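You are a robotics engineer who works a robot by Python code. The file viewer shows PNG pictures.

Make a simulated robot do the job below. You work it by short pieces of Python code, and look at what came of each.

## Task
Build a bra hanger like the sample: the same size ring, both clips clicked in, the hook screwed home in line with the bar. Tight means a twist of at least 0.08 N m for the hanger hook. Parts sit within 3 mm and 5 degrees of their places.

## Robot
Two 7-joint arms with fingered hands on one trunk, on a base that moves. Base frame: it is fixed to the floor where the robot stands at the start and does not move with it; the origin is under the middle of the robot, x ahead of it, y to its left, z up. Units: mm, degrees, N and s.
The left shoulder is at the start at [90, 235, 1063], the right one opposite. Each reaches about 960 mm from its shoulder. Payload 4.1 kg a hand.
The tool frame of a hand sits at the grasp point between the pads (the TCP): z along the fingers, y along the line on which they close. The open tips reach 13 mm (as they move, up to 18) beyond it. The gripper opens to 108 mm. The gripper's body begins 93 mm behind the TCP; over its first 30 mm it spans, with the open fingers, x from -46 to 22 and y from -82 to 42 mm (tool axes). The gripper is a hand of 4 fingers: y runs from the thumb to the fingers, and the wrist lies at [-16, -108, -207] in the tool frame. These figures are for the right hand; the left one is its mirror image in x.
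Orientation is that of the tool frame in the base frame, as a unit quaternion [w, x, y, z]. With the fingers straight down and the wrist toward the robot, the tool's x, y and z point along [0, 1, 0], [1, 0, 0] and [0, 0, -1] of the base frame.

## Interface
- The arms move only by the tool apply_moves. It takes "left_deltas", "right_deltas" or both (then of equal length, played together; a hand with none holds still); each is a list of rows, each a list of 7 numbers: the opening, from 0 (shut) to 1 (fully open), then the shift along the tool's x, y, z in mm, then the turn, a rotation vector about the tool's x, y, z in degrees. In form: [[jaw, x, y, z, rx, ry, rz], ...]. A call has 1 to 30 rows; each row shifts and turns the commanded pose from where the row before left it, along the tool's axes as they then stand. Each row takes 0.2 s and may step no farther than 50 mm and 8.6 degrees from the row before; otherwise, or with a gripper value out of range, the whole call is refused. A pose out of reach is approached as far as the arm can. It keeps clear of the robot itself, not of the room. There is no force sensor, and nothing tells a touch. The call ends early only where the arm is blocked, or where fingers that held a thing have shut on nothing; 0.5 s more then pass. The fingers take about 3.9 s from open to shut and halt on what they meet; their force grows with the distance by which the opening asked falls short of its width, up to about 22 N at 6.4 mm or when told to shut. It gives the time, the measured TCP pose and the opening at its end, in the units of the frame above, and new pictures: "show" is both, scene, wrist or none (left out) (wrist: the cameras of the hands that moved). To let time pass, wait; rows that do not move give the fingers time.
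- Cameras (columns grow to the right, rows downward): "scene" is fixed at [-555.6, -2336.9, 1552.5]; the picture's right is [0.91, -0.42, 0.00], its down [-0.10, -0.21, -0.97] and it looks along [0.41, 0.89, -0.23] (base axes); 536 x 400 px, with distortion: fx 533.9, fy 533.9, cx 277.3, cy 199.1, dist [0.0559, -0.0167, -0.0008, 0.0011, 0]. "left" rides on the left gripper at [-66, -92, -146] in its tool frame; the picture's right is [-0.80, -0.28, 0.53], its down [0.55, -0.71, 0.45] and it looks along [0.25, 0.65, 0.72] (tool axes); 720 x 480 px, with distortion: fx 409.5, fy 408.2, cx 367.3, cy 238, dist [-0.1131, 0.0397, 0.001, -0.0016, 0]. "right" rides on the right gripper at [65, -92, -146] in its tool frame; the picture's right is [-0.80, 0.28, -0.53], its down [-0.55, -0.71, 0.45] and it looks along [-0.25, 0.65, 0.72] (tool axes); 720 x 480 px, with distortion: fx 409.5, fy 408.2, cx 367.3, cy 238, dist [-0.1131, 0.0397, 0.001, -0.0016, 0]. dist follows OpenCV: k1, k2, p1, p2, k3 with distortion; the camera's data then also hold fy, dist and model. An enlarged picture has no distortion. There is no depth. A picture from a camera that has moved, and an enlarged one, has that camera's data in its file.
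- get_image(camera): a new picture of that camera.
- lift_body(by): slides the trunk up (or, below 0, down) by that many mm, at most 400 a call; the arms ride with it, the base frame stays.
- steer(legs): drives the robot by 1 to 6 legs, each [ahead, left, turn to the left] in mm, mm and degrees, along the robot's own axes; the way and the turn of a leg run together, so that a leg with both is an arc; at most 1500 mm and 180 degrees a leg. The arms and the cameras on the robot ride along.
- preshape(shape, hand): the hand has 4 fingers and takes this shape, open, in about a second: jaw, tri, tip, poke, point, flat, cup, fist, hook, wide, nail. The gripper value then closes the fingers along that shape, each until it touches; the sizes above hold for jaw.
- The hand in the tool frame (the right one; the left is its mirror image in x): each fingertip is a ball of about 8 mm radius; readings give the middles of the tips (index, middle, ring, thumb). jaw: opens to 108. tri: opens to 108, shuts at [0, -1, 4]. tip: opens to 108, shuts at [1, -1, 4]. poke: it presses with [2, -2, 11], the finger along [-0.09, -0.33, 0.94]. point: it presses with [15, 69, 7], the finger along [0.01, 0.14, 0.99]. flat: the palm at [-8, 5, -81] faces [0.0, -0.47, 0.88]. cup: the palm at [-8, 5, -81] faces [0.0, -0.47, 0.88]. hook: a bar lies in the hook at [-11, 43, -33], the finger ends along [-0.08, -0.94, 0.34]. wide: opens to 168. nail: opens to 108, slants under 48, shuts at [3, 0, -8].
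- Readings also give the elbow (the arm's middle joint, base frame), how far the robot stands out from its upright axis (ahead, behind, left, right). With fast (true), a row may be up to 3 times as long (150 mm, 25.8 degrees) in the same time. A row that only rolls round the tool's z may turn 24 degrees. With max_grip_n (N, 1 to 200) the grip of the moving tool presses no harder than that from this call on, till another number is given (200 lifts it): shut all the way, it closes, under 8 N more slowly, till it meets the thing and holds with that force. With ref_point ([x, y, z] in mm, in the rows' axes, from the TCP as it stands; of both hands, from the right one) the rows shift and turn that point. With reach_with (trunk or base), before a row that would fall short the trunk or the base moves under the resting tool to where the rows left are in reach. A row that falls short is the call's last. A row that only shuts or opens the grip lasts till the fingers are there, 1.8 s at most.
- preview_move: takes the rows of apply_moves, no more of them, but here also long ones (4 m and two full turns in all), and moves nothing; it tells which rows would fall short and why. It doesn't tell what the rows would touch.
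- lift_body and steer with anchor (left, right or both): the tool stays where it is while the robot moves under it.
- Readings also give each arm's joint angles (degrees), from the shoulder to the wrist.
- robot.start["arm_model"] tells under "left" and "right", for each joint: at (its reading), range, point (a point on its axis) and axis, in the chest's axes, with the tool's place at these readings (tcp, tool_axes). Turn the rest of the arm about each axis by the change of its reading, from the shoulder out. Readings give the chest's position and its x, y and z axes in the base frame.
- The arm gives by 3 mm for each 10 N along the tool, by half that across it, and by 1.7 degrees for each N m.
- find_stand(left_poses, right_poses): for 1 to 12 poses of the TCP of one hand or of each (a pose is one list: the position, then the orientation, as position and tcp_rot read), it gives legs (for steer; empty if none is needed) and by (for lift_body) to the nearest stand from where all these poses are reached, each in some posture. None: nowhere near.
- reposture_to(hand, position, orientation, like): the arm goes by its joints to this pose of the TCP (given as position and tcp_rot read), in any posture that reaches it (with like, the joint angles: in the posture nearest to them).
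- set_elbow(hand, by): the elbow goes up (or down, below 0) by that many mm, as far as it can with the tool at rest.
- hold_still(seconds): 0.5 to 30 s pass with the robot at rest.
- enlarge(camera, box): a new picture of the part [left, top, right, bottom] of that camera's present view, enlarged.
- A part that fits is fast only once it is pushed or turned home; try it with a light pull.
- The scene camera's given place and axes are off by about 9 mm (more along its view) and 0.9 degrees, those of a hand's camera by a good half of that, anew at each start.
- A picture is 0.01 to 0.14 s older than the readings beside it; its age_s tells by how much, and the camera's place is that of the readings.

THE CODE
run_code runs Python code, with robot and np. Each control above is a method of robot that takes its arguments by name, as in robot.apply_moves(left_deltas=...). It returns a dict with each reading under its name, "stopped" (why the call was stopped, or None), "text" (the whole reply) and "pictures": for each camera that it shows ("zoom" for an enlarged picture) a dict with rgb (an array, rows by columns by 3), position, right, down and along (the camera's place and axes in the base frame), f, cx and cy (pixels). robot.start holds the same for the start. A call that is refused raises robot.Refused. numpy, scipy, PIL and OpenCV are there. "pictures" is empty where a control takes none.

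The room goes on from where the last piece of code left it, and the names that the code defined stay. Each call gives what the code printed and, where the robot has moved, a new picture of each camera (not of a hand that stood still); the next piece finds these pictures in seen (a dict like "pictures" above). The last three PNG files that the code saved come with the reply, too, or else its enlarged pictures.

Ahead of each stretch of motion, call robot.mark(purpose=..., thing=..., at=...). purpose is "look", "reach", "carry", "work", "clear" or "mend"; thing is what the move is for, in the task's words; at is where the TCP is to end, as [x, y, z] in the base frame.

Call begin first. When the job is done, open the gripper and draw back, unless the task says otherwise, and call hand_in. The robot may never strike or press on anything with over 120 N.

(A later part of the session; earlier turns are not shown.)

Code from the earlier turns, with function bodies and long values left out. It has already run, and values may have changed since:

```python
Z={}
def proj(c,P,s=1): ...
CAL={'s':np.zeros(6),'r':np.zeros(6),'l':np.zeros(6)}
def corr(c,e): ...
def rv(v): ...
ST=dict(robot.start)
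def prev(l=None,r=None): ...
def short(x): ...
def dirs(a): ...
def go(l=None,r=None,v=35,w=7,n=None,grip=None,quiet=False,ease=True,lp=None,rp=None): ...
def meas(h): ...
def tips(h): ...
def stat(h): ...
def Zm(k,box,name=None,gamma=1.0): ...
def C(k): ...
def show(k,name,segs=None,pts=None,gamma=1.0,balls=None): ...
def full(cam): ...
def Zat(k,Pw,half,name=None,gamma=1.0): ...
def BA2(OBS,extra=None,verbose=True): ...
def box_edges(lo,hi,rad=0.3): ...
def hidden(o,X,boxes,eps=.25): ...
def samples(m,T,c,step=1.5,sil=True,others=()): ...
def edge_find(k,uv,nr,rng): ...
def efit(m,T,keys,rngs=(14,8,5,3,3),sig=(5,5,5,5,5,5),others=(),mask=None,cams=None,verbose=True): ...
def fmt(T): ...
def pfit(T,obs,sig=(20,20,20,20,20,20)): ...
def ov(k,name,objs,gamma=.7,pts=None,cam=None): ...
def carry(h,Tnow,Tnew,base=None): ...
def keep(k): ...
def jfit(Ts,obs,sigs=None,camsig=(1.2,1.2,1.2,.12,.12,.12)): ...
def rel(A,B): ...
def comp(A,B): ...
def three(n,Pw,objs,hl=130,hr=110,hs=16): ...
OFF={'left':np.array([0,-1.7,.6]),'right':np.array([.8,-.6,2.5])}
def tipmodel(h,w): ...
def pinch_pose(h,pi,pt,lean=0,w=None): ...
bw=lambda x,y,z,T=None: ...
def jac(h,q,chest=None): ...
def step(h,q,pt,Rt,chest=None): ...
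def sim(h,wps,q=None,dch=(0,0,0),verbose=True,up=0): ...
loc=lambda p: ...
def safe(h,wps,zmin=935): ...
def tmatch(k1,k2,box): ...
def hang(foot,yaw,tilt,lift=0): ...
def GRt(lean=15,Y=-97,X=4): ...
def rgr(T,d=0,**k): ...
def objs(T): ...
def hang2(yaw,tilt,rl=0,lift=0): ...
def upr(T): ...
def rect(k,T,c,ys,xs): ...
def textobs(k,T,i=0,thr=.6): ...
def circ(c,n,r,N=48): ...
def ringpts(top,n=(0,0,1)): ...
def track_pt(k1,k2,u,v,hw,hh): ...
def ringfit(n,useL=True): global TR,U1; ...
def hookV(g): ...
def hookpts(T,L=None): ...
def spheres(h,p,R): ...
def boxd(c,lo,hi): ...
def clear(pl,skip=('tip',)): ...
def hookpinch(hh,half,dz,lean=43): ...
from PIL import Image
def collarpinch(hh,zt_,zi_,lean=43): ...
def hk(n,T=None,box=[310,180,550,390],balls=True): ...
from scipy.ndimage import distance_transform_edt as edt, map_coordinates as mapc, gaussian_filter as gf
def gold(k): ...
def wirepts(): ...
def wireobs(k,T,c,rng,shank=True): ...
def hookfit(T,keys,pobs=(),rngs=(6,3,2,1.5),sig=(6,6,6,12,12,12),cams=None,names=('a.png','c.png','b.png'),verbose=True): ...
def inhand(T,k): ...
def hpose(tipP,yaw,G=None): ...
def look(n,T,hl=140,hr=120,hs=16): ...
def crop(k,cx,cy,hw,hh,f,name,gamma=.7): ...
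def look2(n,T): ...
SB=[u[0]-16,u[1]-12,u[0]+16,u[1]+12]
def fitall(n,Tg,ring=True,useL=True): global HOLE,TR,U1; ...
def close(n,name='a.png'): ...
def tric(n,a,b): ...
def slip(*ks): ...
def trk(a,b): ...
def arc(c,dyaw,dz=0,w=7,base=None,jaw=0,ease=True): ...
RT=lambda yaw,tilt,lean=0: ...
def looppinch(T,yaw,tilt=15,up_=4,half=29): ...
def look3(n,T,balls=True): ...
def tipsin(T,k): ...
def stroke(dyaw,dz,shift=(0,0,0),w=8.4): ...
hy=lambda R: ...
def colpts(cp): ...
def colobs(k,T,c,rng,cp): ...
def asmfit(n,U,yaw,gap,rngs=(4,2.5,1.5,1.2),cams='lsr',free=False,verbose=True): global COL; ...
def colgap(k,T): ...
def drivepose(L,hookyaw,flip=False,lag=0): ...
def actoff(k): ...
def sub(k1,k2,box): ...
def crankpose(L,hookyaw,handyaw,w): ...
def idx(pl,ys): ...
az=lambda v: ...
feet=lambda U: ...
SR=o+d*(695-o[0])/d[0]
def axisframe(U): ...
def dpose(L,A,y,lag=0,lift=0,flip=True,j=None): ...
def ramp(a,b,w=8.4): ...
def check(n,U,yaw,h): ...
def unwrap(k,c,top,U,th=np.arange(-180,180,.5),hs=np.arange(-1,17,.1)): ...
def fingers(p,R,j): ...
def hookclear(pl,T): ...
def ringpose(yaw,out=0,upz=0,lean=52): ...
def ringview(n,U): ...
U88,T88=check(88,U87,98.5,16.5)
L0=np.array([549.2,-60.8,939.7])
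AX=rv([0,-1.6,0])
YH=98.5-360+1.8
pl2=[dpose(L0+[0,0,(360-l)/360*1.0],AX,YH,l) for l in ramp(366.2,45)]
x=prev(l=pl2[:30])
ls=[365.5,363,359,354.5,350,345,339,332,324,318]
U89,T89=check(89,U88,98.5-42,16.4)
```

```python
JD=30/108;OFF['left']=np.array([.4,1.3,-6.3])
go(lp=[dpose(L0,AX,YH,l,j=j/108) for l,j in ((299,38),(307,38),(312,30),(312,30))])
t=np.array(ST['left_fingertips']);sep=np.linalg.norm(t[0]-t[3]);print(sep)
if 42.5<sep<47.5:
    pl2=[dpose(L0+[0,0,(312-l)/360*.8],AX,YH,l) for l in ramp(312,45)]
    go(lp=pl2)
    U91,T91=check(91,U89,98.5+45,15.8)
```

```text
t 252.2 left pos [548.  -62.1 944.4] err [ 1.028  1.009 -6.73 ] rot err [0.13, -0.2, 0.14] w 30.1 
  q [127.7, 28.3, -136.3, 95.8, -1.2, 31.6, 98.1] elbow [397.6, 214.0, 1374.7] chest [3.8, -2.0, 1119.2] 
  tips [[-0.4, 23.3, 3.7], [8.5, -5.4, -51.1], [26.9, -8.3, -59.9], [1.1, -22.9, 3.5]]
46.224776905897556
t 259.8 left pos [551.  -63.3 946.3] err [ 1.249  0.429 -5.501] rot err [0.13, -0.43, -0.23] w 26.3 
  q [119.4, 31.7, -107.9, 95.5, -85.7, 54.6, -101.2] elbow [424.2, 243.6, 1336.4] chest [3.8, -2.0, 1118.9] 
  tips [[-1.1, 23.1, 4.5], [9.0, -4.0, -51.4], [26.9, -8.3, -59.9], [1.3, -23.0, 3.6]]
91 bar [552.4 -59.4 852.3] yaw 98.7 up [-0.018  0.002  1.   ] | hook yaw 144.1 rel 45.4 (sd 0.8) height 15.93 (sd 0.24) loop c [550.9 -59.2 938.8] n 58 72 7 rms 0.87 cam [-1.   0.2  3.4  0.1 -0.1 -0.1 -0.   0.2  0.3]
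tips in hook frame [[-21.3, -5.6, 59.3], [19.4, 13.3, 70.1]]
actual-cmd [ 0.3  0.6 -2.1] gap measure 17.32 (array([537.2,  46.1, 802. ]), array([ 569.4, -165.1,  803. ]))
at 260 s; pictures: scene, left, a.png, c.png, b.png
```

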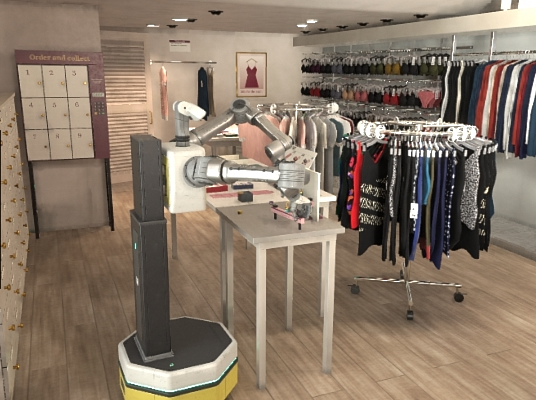

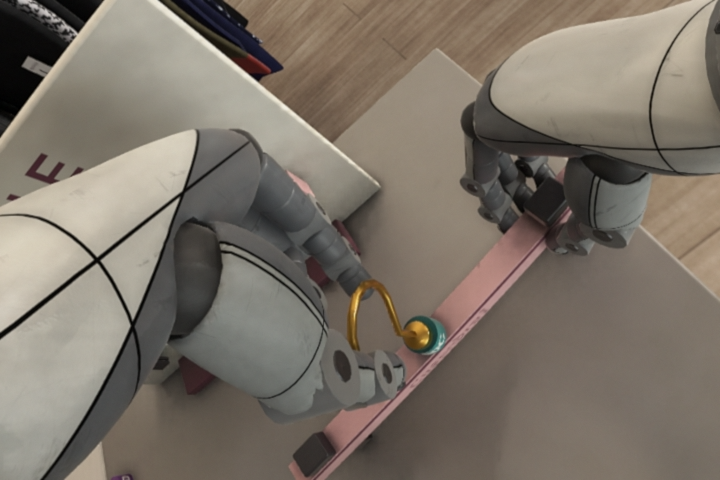

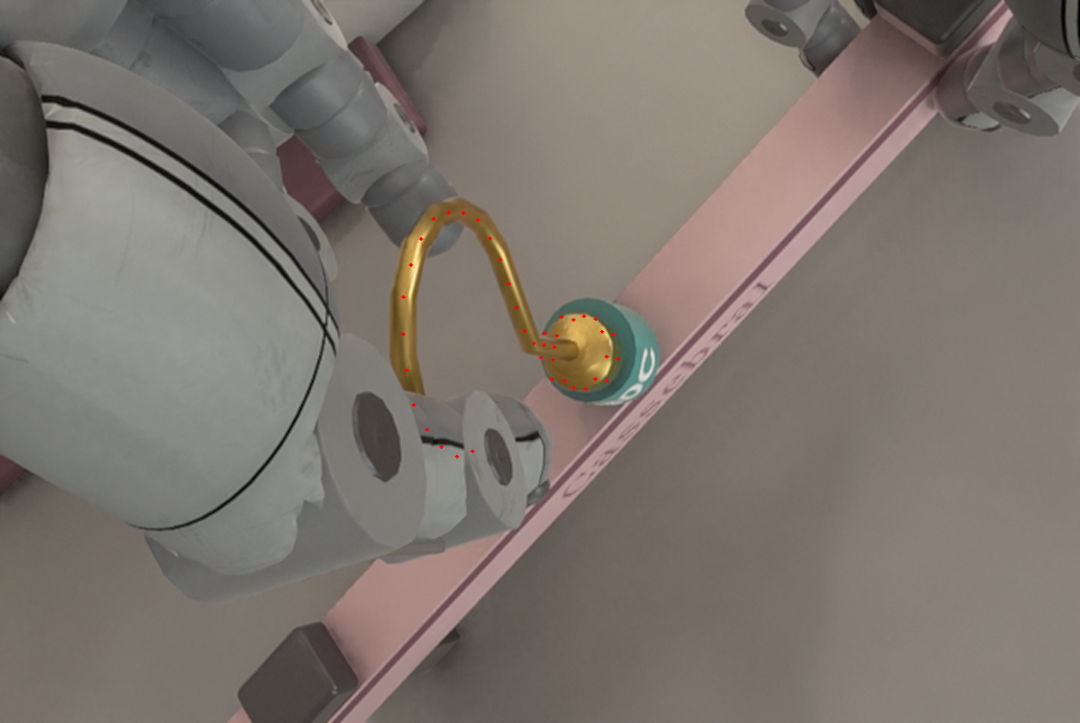

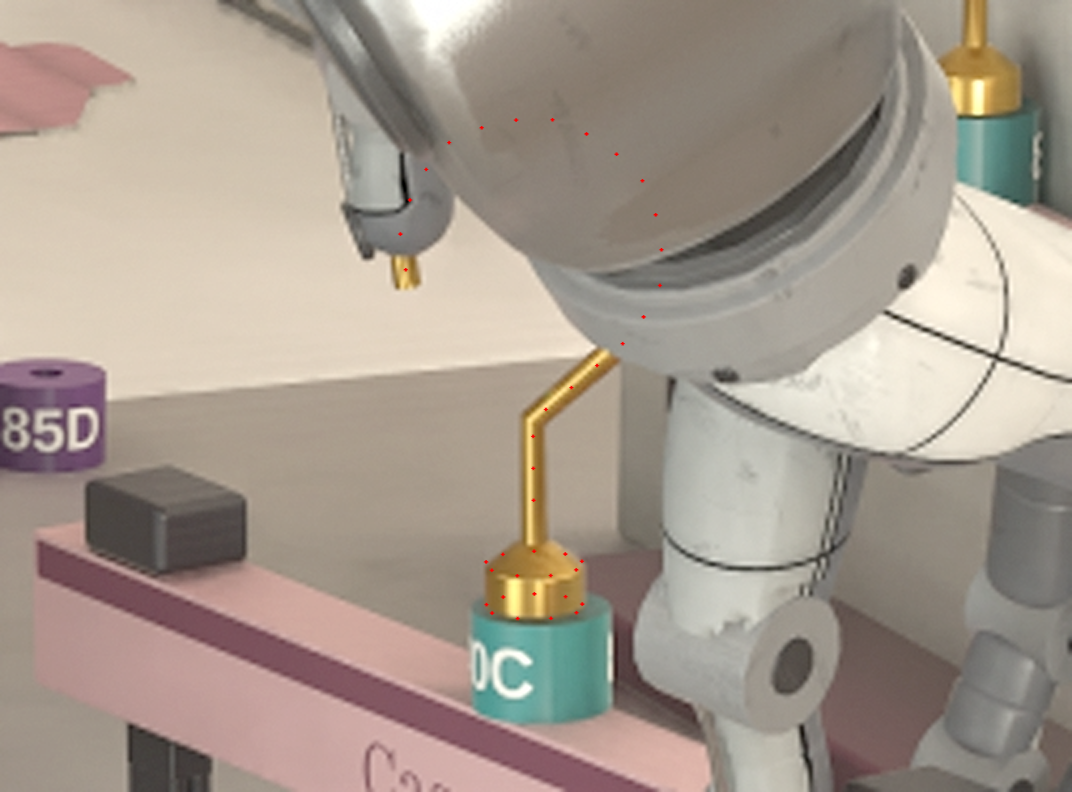

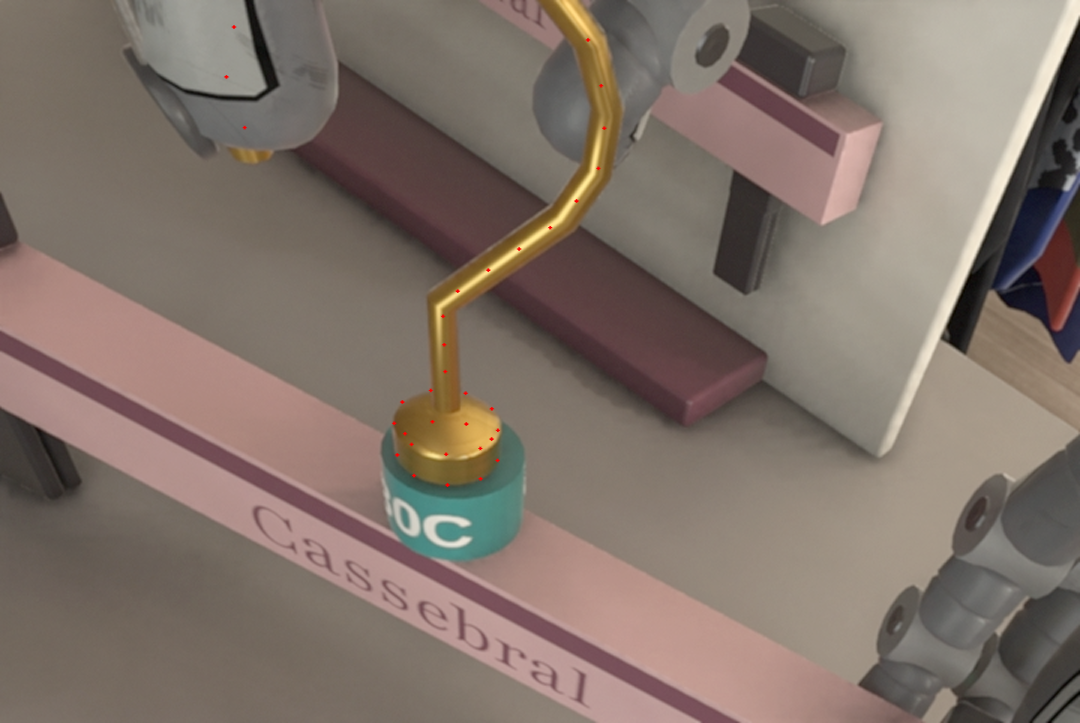

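```python
L1=np.array([549.7,-60.2,938.2])
go(lp=[dpose(L0+(L1-L0)*t,AX,YH,l) for l,t in ((41,.3),(33,.8),(25,1),(17,1),(10,1))])
U92,T92=check(92,U89,98.5+10,15.8);ringview(92,U92);ov('l92','c.png',[])
```

```text
t 261.3 left pos [549.2 -63.4 944.9] err [ 0.081  0.063 -4.776] rot err [0.02, -0.52, -0.41] w 27.1 
  q [112.0, 36.7, -102.1, 95.1, -82.4, 47.2, -142.8] elbow [437.2, 282.3, 1303.2] chest [3.6, -2.0, 1118.7] 
  tips [[-1.1, 23.1, 4.5], [9.0, -4.0, -51.4], [26.9, -8.3, -59.9], [1.3, -23.0, 3.6]]
92 bar [552.1 -60.3 852.4] yaw 98.5 up [-0.017  0.002  1.   ] | hook yaw 109.4 rel 11.0 (sd 0.8) height 15.92 (sd 0.22) loop c [550.7 -60.1 939. ] n 61 72 7 rms 0.77 cam [-0.8  3.4  2.8  0.1 -0.1 -0.1 -0.3 -0.4  0.4]
tips in hook frame [[-18.8, -7.1, 57.2], [22.1, 11.5, 68.2]]
actual-cmd [-0.8  3.4 -1.9] gap measure 17.25 (array([537.2,  45.3, 802.2]), array([ 568.6, -166. ,  803.1]))
at 261 s; pictures: scene, left, b.png, a.png, c.png
```

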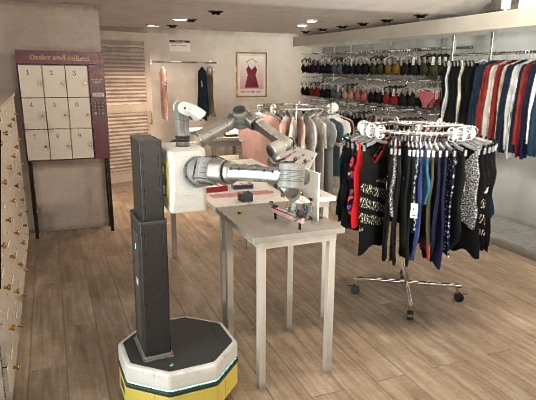

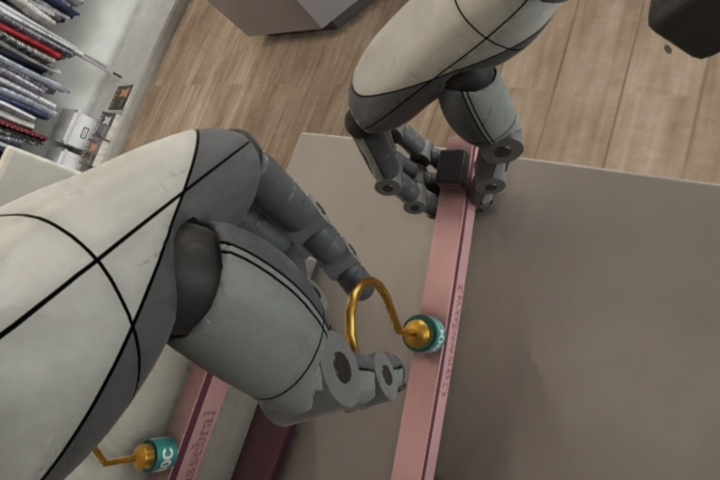

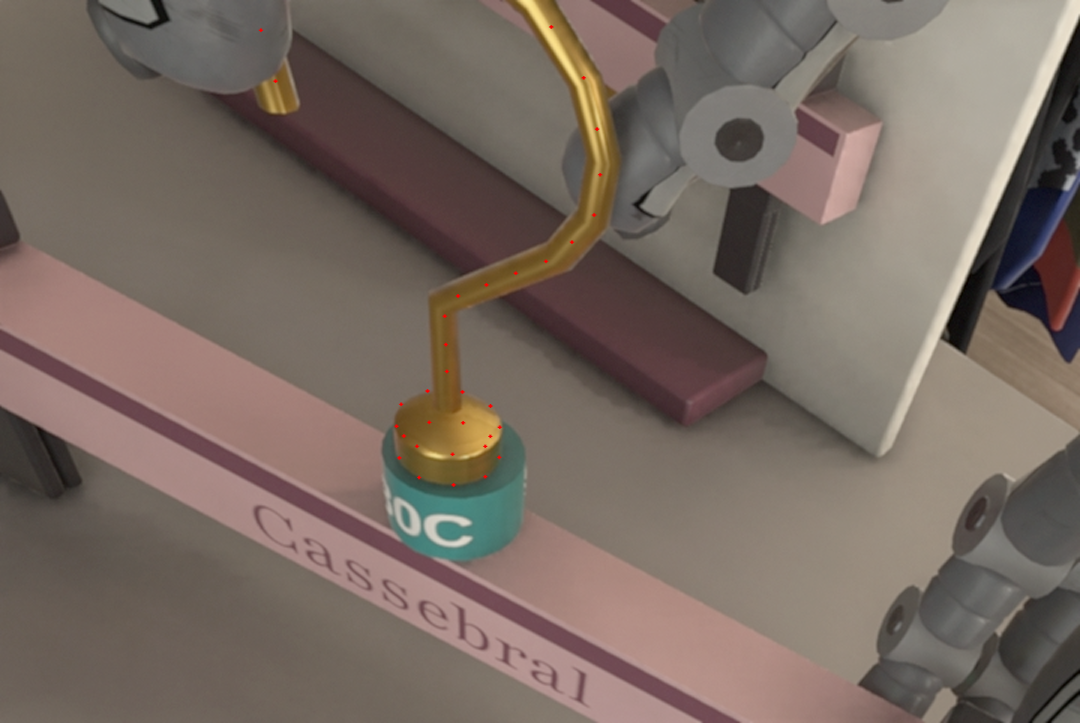

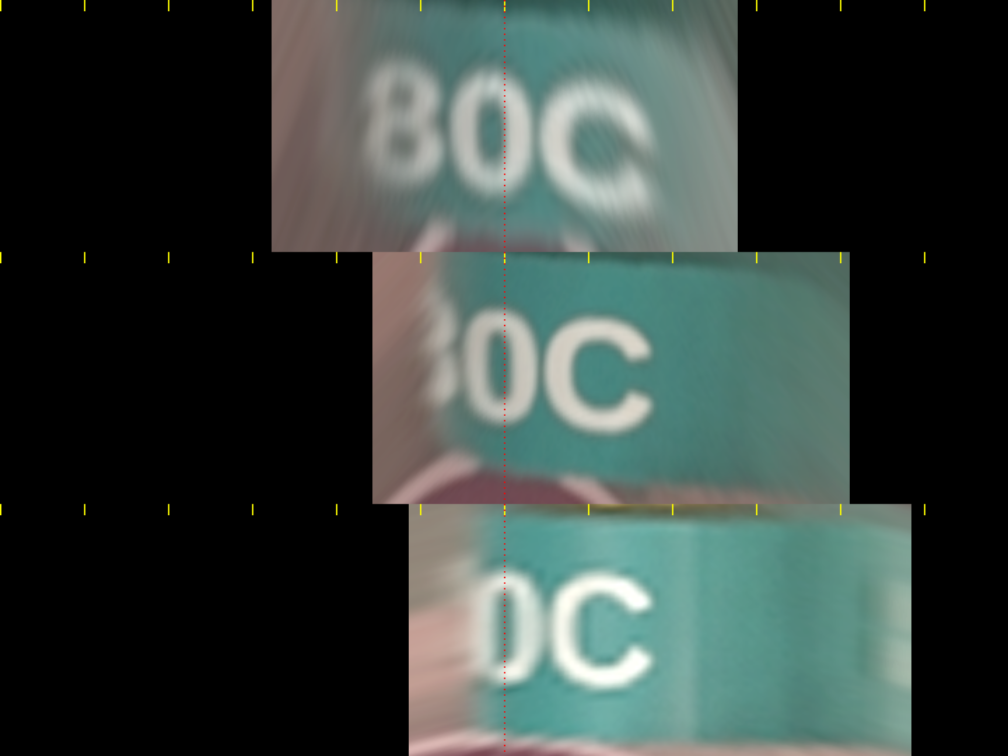

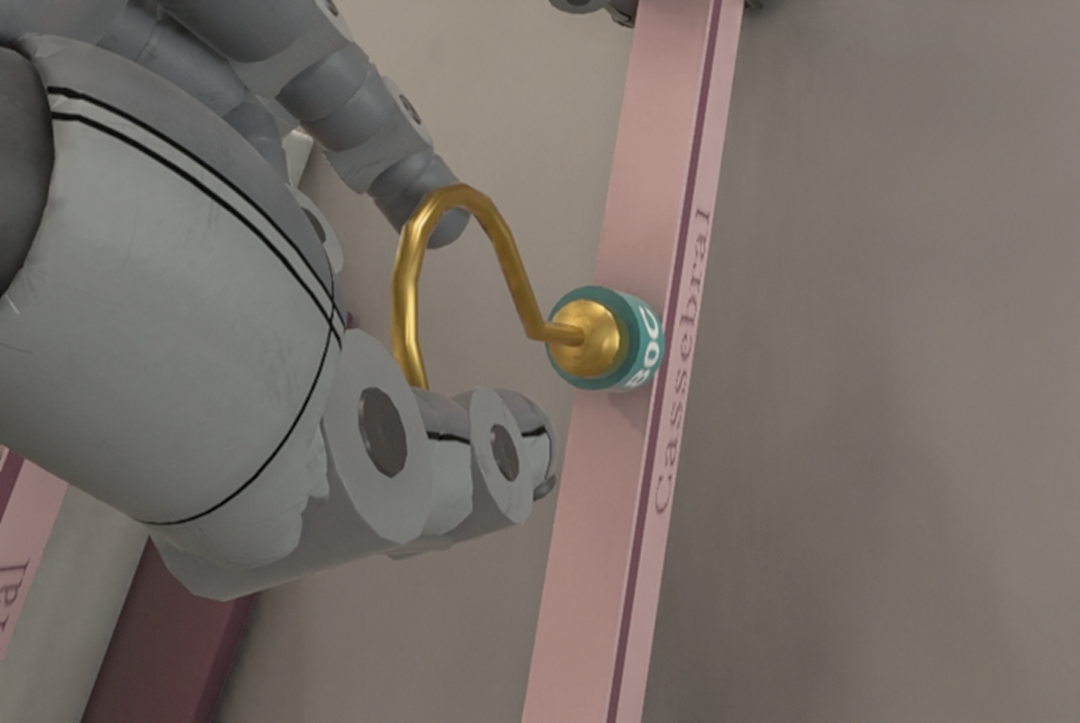

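```python
L2=L1+[.3,-1.3,-3]
go(lp=[dpose(L1+(L2-L1)*t,AX,YH,l) for l,t in ((6,.7),(2,1),(-1,1))])
U93,T93=check(93,U92,98.5,15.8)
```

```text
t 262.4 left pos [549.3 -65.2 941.1] err [ 0.255 -0.48  -5.565] rot err [-0.19, -0.23, -0.09] w 29.9 
  q [108.2, 37.3, -99.1, 93.7, -79.5, 47.1, -157.6] elbow [444.7, 295.5, 1282.0] chest [3.8, -1.7, 1118.7] 
  tips [[-1.1, 23.1, 4.5], [9.0, -4.0, -51.4], [26.9, -8.3, -59.9], [0.4, -22.6, 3.1]]
93 bar [552.4 -59.8 852.2] yaw 98.4 up [-0.015  0.001  1.   ] | hook yaw 98.5 rel 0.1 (sd 0.9) height 15.95 (sd 0.22) loop c [551.  -59.7 938.8] n 61 71 7 rms 0.74 cam [-0.3  0.6  0.6  0.1 -0.  -0.  -0.2 -0.1  0.5]
tips in hook frame [[-24.1, -6.4, 51.3], [15.8, 12.8, 62.7]]
actual-cmd [-0.   0.1 -5. ] gap measure 17.21 (array([537.6,  45.9, 802.1]), array([ 568.7, -165.5,  802.7]))
at 262 s; pictures: scene, left, a.png, c.png, b.png
```

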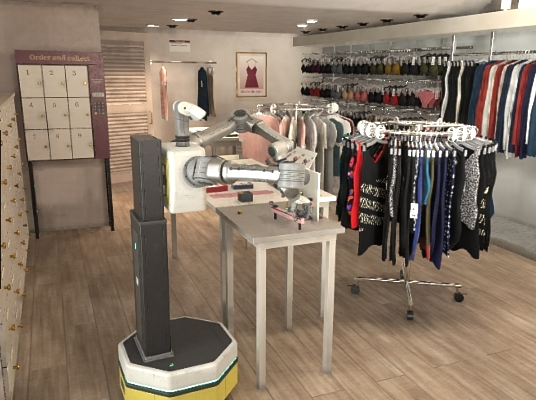

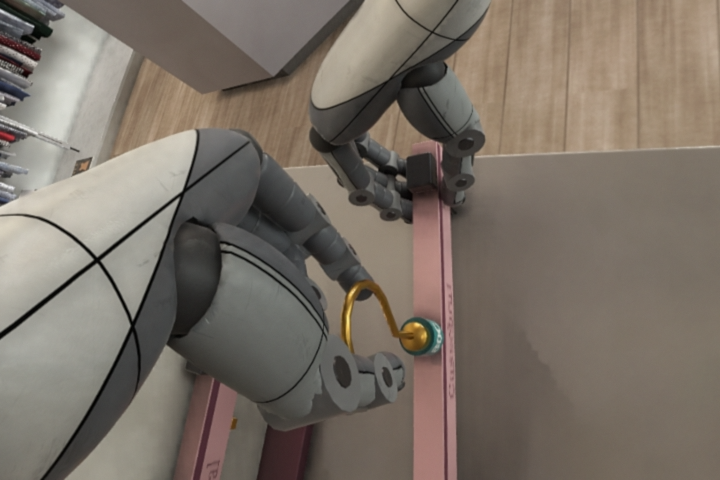

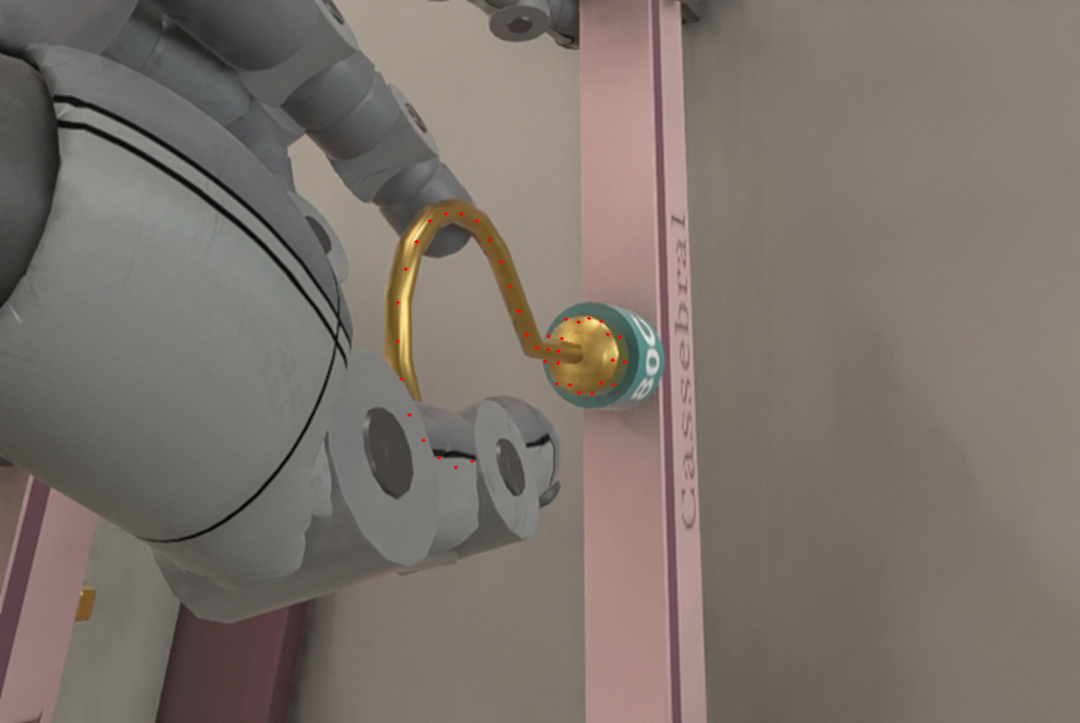

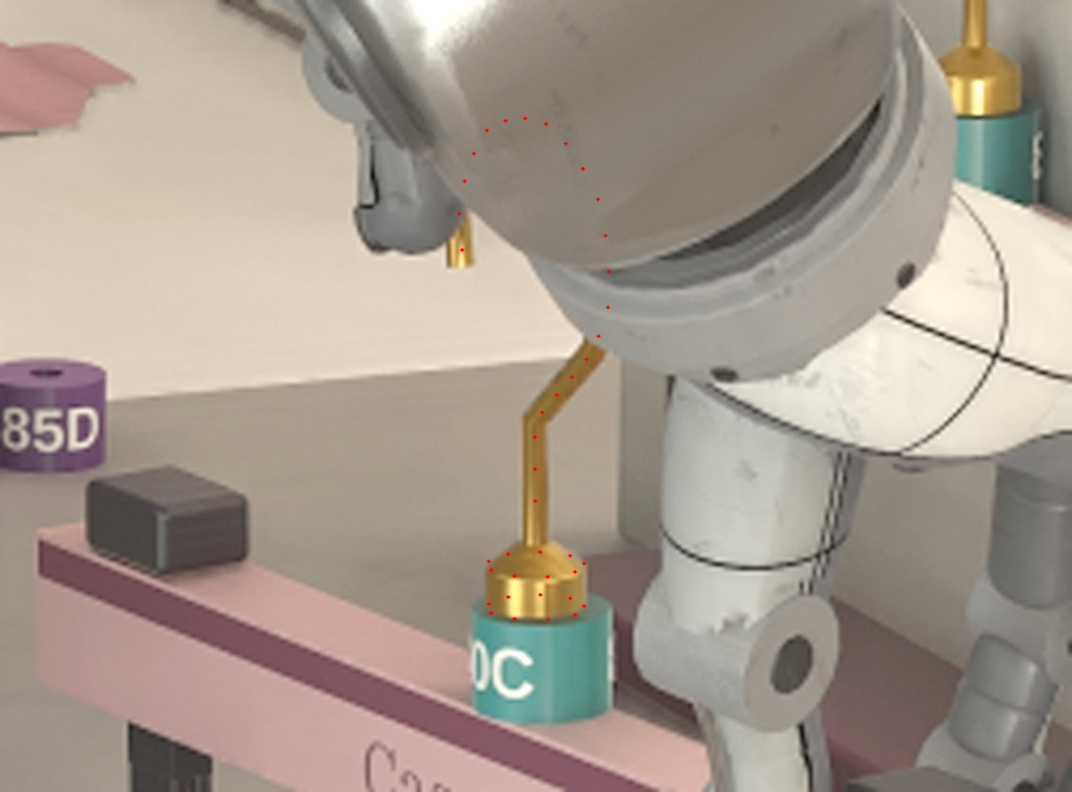

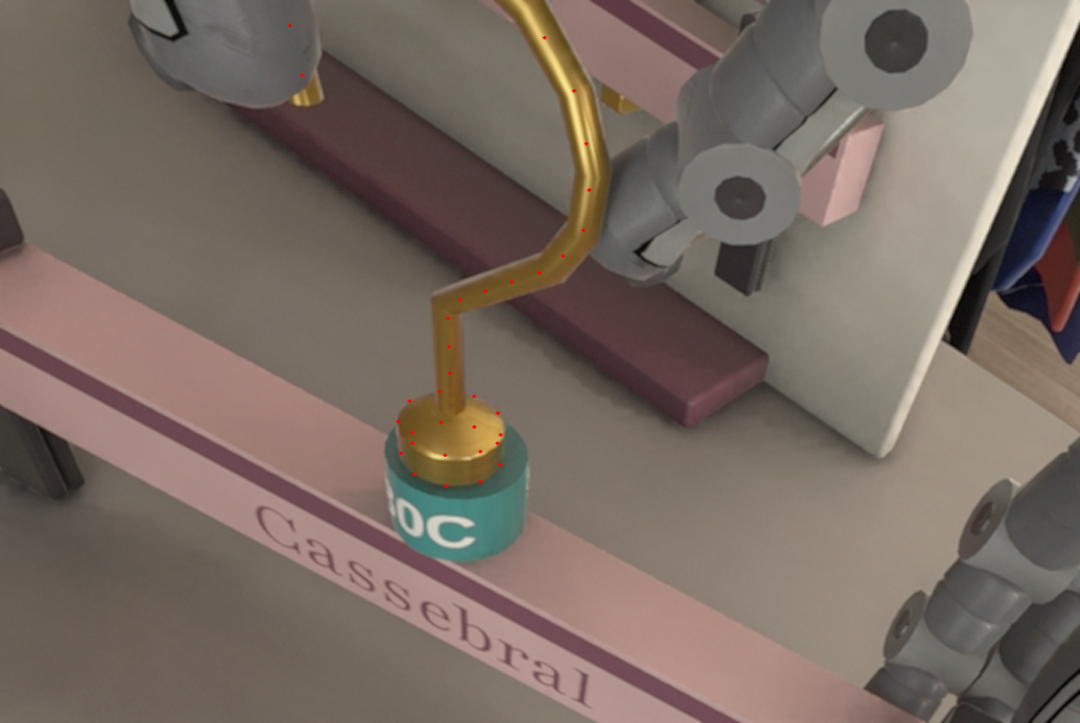

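```python
L3=L2+[0,1.5,.5]
go(lp=[dpose(L3,AX,YH,l) for l in (-3.5,-7)])
U94,T94=check(94,U93,96,15.8);stat('right')
```

```text
t 263.3 left pos [548.1 -62.3 941.7] err [-0.746  0.866 -5.46 ] rot err [-0.15, -0.08, 0.0] w 32.3 
  q [106.4, 38.0, -97.3, 93.3, -77.5, 47.8, -166.1] elbow [445.6, 303.7, 1274.1] chest [3.8, -1.7, 1118.7] 
  tips [[-1.6, 22.3, 3.9], [8.7, -3.7, -49.4], [26.9, -8.3, -59.9], [0.4, -22.6, 3.1]]
94 bar [552.4 -60.1 852.2] yaw 98.6 up [-0.022 -0.003  1.   ] | hook yaw 90.8 rel -7.7 (sd 0.8) height 15.91 (sd 0.24) loop c [550.6 -60.3 938.7] n 65 72 7 rms 0.78 cam [-0.4  2.1  2.2  0.  -0.1 -0.2 -0.  -0.3  0.4]
tips in hook frame [[-18.8, -6.2, 54.3], [20.2, 13.5, 65.1]]
actual-cmd [-1.1  2.9 -3.2] gap measure 17.21 (array([537.6,  45.6, 802.4]), array([ 569.4, -165.6,  802.5]))
t 263.3 right pos [ 566.2 -156.   854.7] err [-0.943 -0.694  2.75 ] rot err [0.03, 0.31, 0.02] w 14.4 
  q [71.5, 71.5, -77.1, 118.7, -125.9, 44.3, -108.2] elbow [328.3, -534.0, 1148.5] chest [3.8, -1.7, 1118.7] 
  tips [[7.2, 12.4, 4.1], [-10.3, 12.9, 4.0], [-27.4, 11.3, 0.5], [0.4, -16.6, 2.6]]
at 263 s; pictures: scene, left, a.png, c.png, b.png
```

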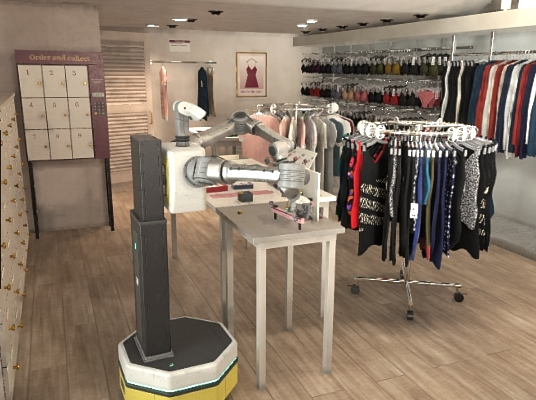

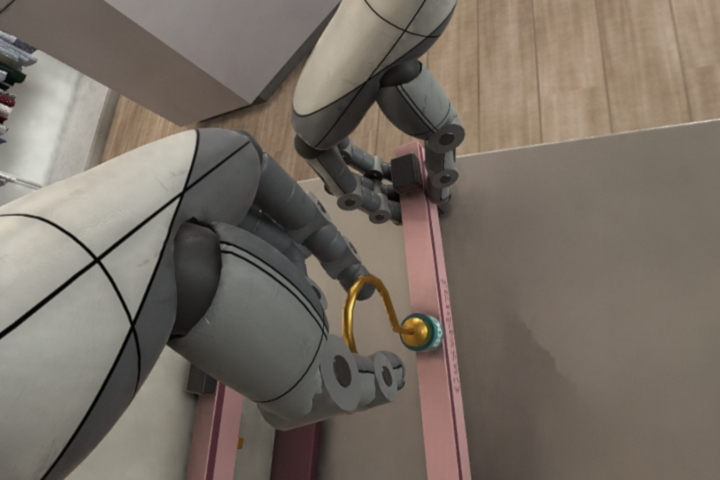

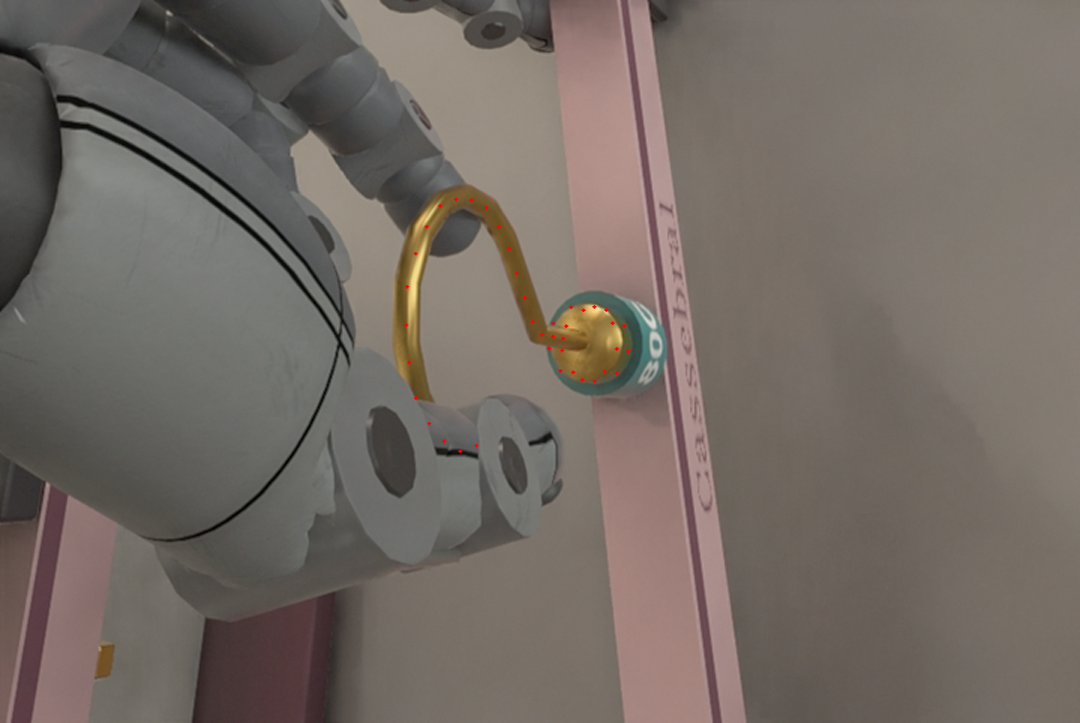

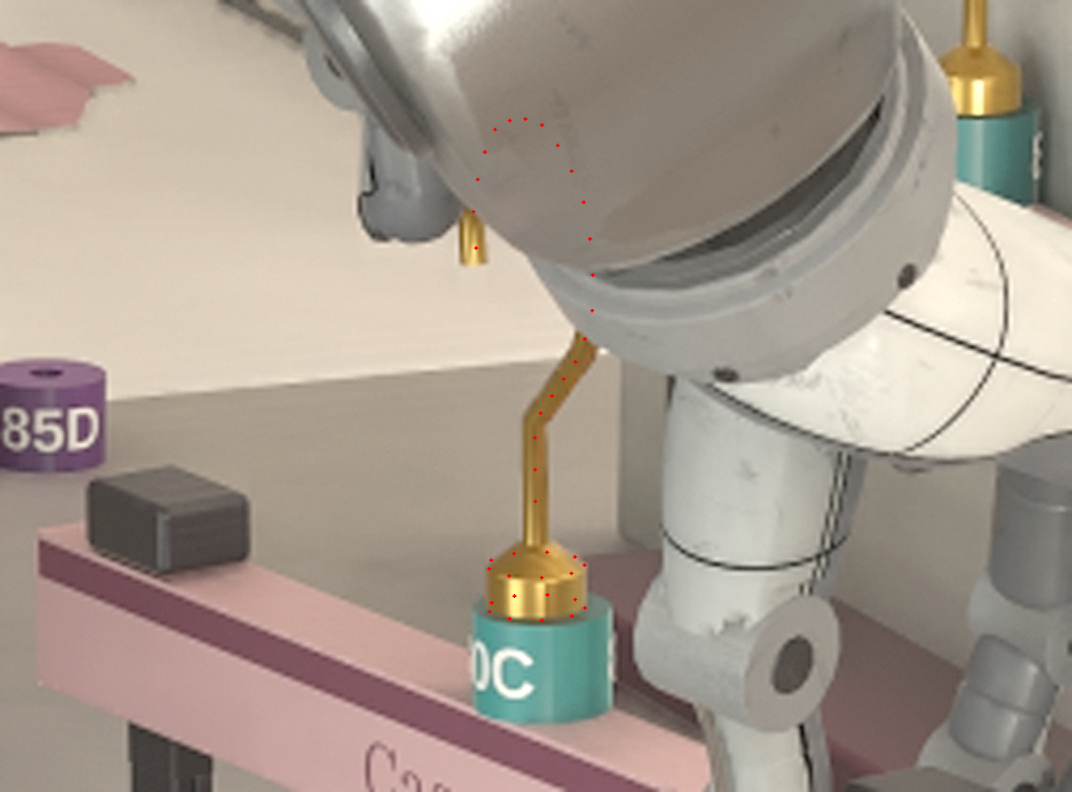

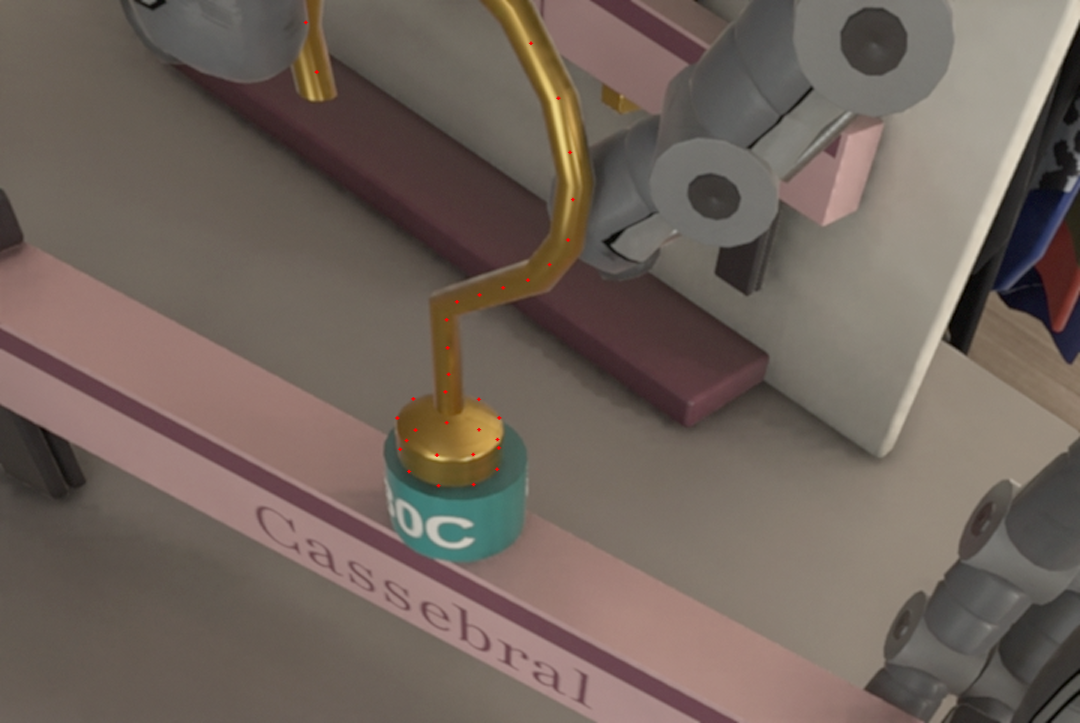

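```python
def avgzoom(k,box,n=8):
    acc=[]
    for i in range(n): acc.append(Zm(k,box)['rgb'].astype(float))
    Z[k]['rgb']=np.mean(acc,0).round().astype(np.uint8)
avgzoom('s94m',[SB[0]+7,SB[1]-5,SB[2]+7,SB[3]-5])
A_=crop('s94m',320,660,90,110,3,None,.8);B_=crop('s94m',757,170,90,110,3,None,.8)
Image.fromarray(np.hstack([A_,B_])).save('a.png')
u,v=proj(corr(full('right'),CAL['r']),T94[0])[0];avgzoom('r94m',[u-60,v-40,u+60,v+40],3);show('r94m','b.png',gamma=.7)
for nm,im,x in(('mine',A_,255),('samp',B_,250)):
    P=im[:,x-25:x+25].astype(float).mean(1);g=np.abs(np.gradient(gf(P,(2,0)),axis=0)).sum(1)
    pk=[i for i in range(3,len(g)-3) if g[i]==g[i-3:i+4].max() and g[i]>1.5];print(nm,[(i,round(g[i],1)) for i in pk])
for P in(T94[0],SR):
    c=C('s94m');d=P-c['position'];print(c['f']*6/(d@c['along']),np.degrees(np.arcsin(-d[2]/np.linalg.norm(d))))
print(ST['time_s'])
```

```text
mine [(85, np.float64(5.0)), (103, np.float64(3.4)), (128, np.float64(1.5)), (151, np.float64(1.6)), (187, np.float64(15.2)), (204, np.float64(4.4)), (275, np.float64(2.1)), (297, np.float64(11.7)), (317, np.float64(12.6)), (415, np.float64(7.2)), (435, np.float64(8.0)), (494, np.float64(13.3)), (519, np.float64(7.3)), (614, np.float64(3.6)), (633, np.float64(6.2)), (656, np.float64(7.9))]
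samp [(34, np.float64(2.0)), (57, np.float64(4.5)), (79, np.float64(1.8)), (136, np.float64(1.8)), (151, np.float64(13.2)), (239, np.float64(3.6)), (254, np.float64(32.3)), (269, np.float64(20.9)), (443, np.float64(1.8)), (470, np.float64(13.7)), (493, np.float64(1.5)), (512, np.float64(3.2)), (532, np.float64(2.2)), (573, np.float64(3.9))]
19.13473815744901 14.75670359281636
18.02230802260315 13.02094186636076
263.3
at 263 s; pictures: a.png, b.png
```

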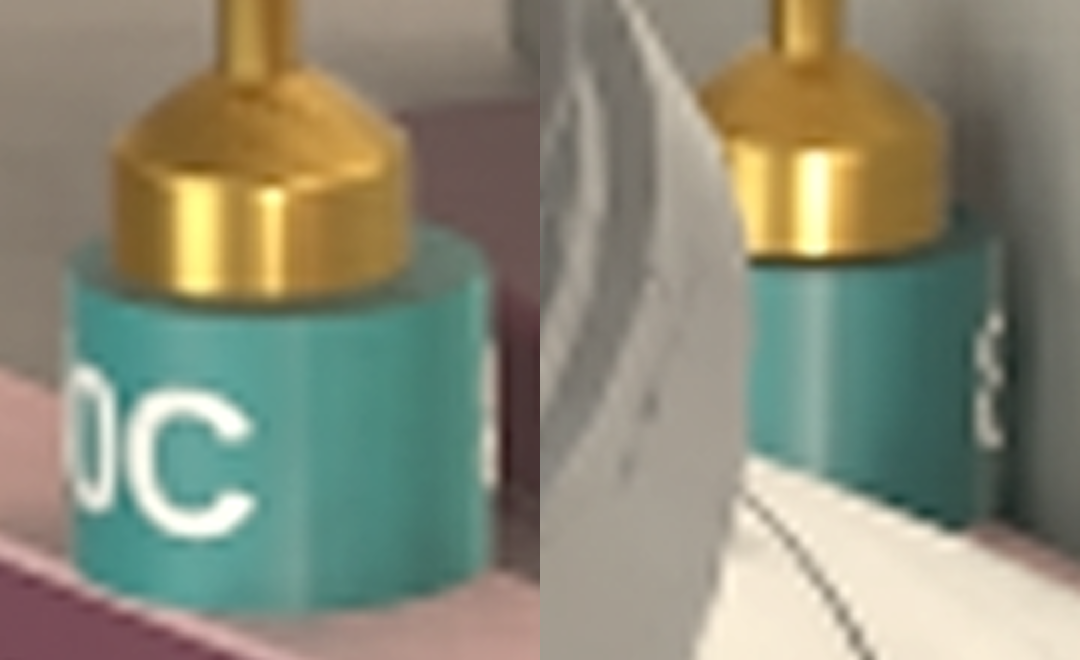

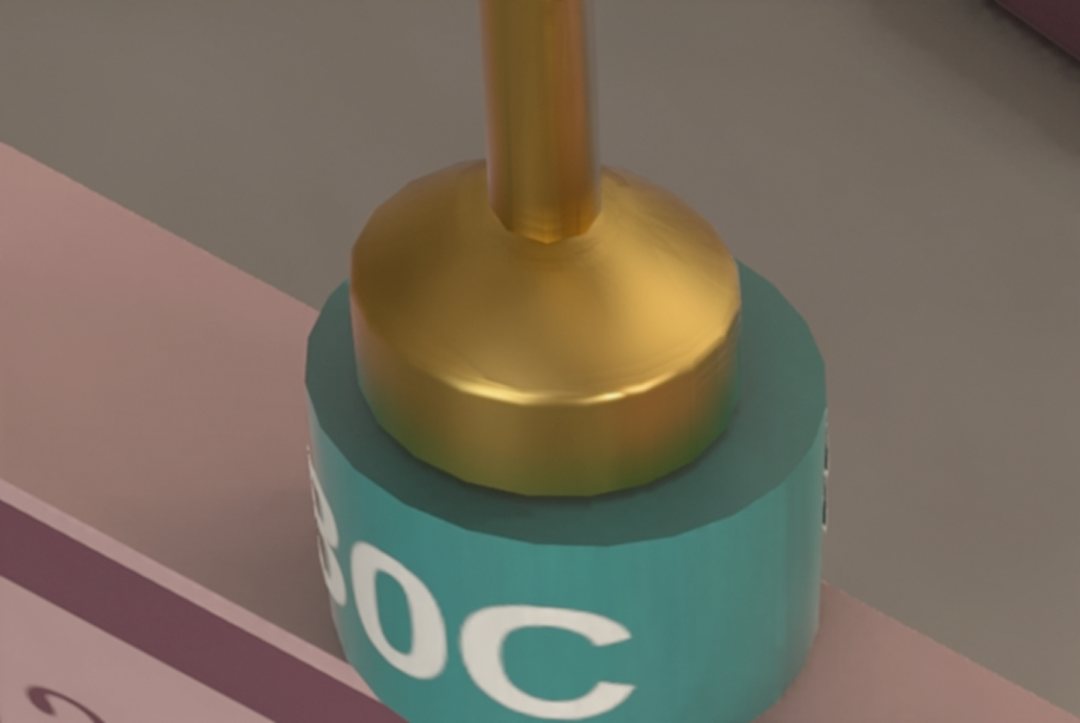

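```python
L4=np.array([549.9,-60.6,937.2])
lags=ramp(-7,173);pl=[dpose(L3+(L4-L3)*min(1,(l+7)/60),AX,YH,l,lift=float(np.interp(l,[-7,-2,53,153,165,173],[0,0,30,30,27,20]))) for l in lags]
pl+=[dpose(L4,AX,YH,173+l,lift=h) for l,h in((6,11),(8,3),(6,0))]
print(hookclear(pl,T94),clear(pl))
robot.mark(purpose='reach',thing='hanger hook',at=[float(x) for x in pl[-1][0]+OFF['left']])
go(lp=pl)
U95,T95=check(95,U94,91,15.8)
```

```text
[(0, 'itip'), (3, 'itip'), (6, 'itip'), (8, 'itip'), (10, 'itip'), (10, 'itip'), (11, 'itip'), (12, 'itip'), (12, 'itip'), (12, 'itip'), (11, 'itip'), (10, 'itip'), (9, 'itip'), (8, 'itip'), (6, 'itip'), (5, 'itip'), (4, 'itip'), (3, 'itip'), (2, 'itip'), (3, 'itip'), (2, 'itip'), (1, 'itip'), (1, 'itip'), (1, 'ttip'), (1, 'ttip'), (1, 'ttip')] {'sample': (67, 'knuck', 4), 'right': (51, 'pip', 0), 'hanger': (77, 'pip', 0), 'table': (151, 'pip', 25)}
t 269.0 left pos [550.  -59.1 941.7] err [ 0.234  0.88  -6.988] rot err [0.09, -0.36, -0.01] w 32.4 
  q [121.9, 17.7, -122.4, 74.5, -39.6, 81.0, 0.3] elbow [421.6, 151.0, 1324.8] chest [5.1, -1.9, 1118.0] 
  tips [[0.0, 23.2, 4.0], [8.9, -4.5, -51.3], [26.9, -8.3, -59.9], [0.4, -22.6, 3.1]]
95 bar [551.8 -60.5 852.3] yaw 98.6 up [-0.027 -0.002  1.   ] | hook yaw 91.5 rel -7.1 (sd 0.8) height 15.89 (sd 0.24) loop c [549.4 -60.7 938.8] n 60 70 4 rms 0.81 cam [ 1.4  2.5  2.6 -0.  -0.1 -0.2 -0.7 -0.6  0.5]
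tips in hook frame [[21.8, 10.0, 53.9], [-15.0, -14.8, 65.6]]
actual-cmd [ 1.7  3.4 -4.4] gap measure 17.19 (array([537.2,  45.2, 802.3]), array([ 569.1, -166. ,  802.8]))
at 269 s; pictures: scene, left, a.png, c.png, b.png
```

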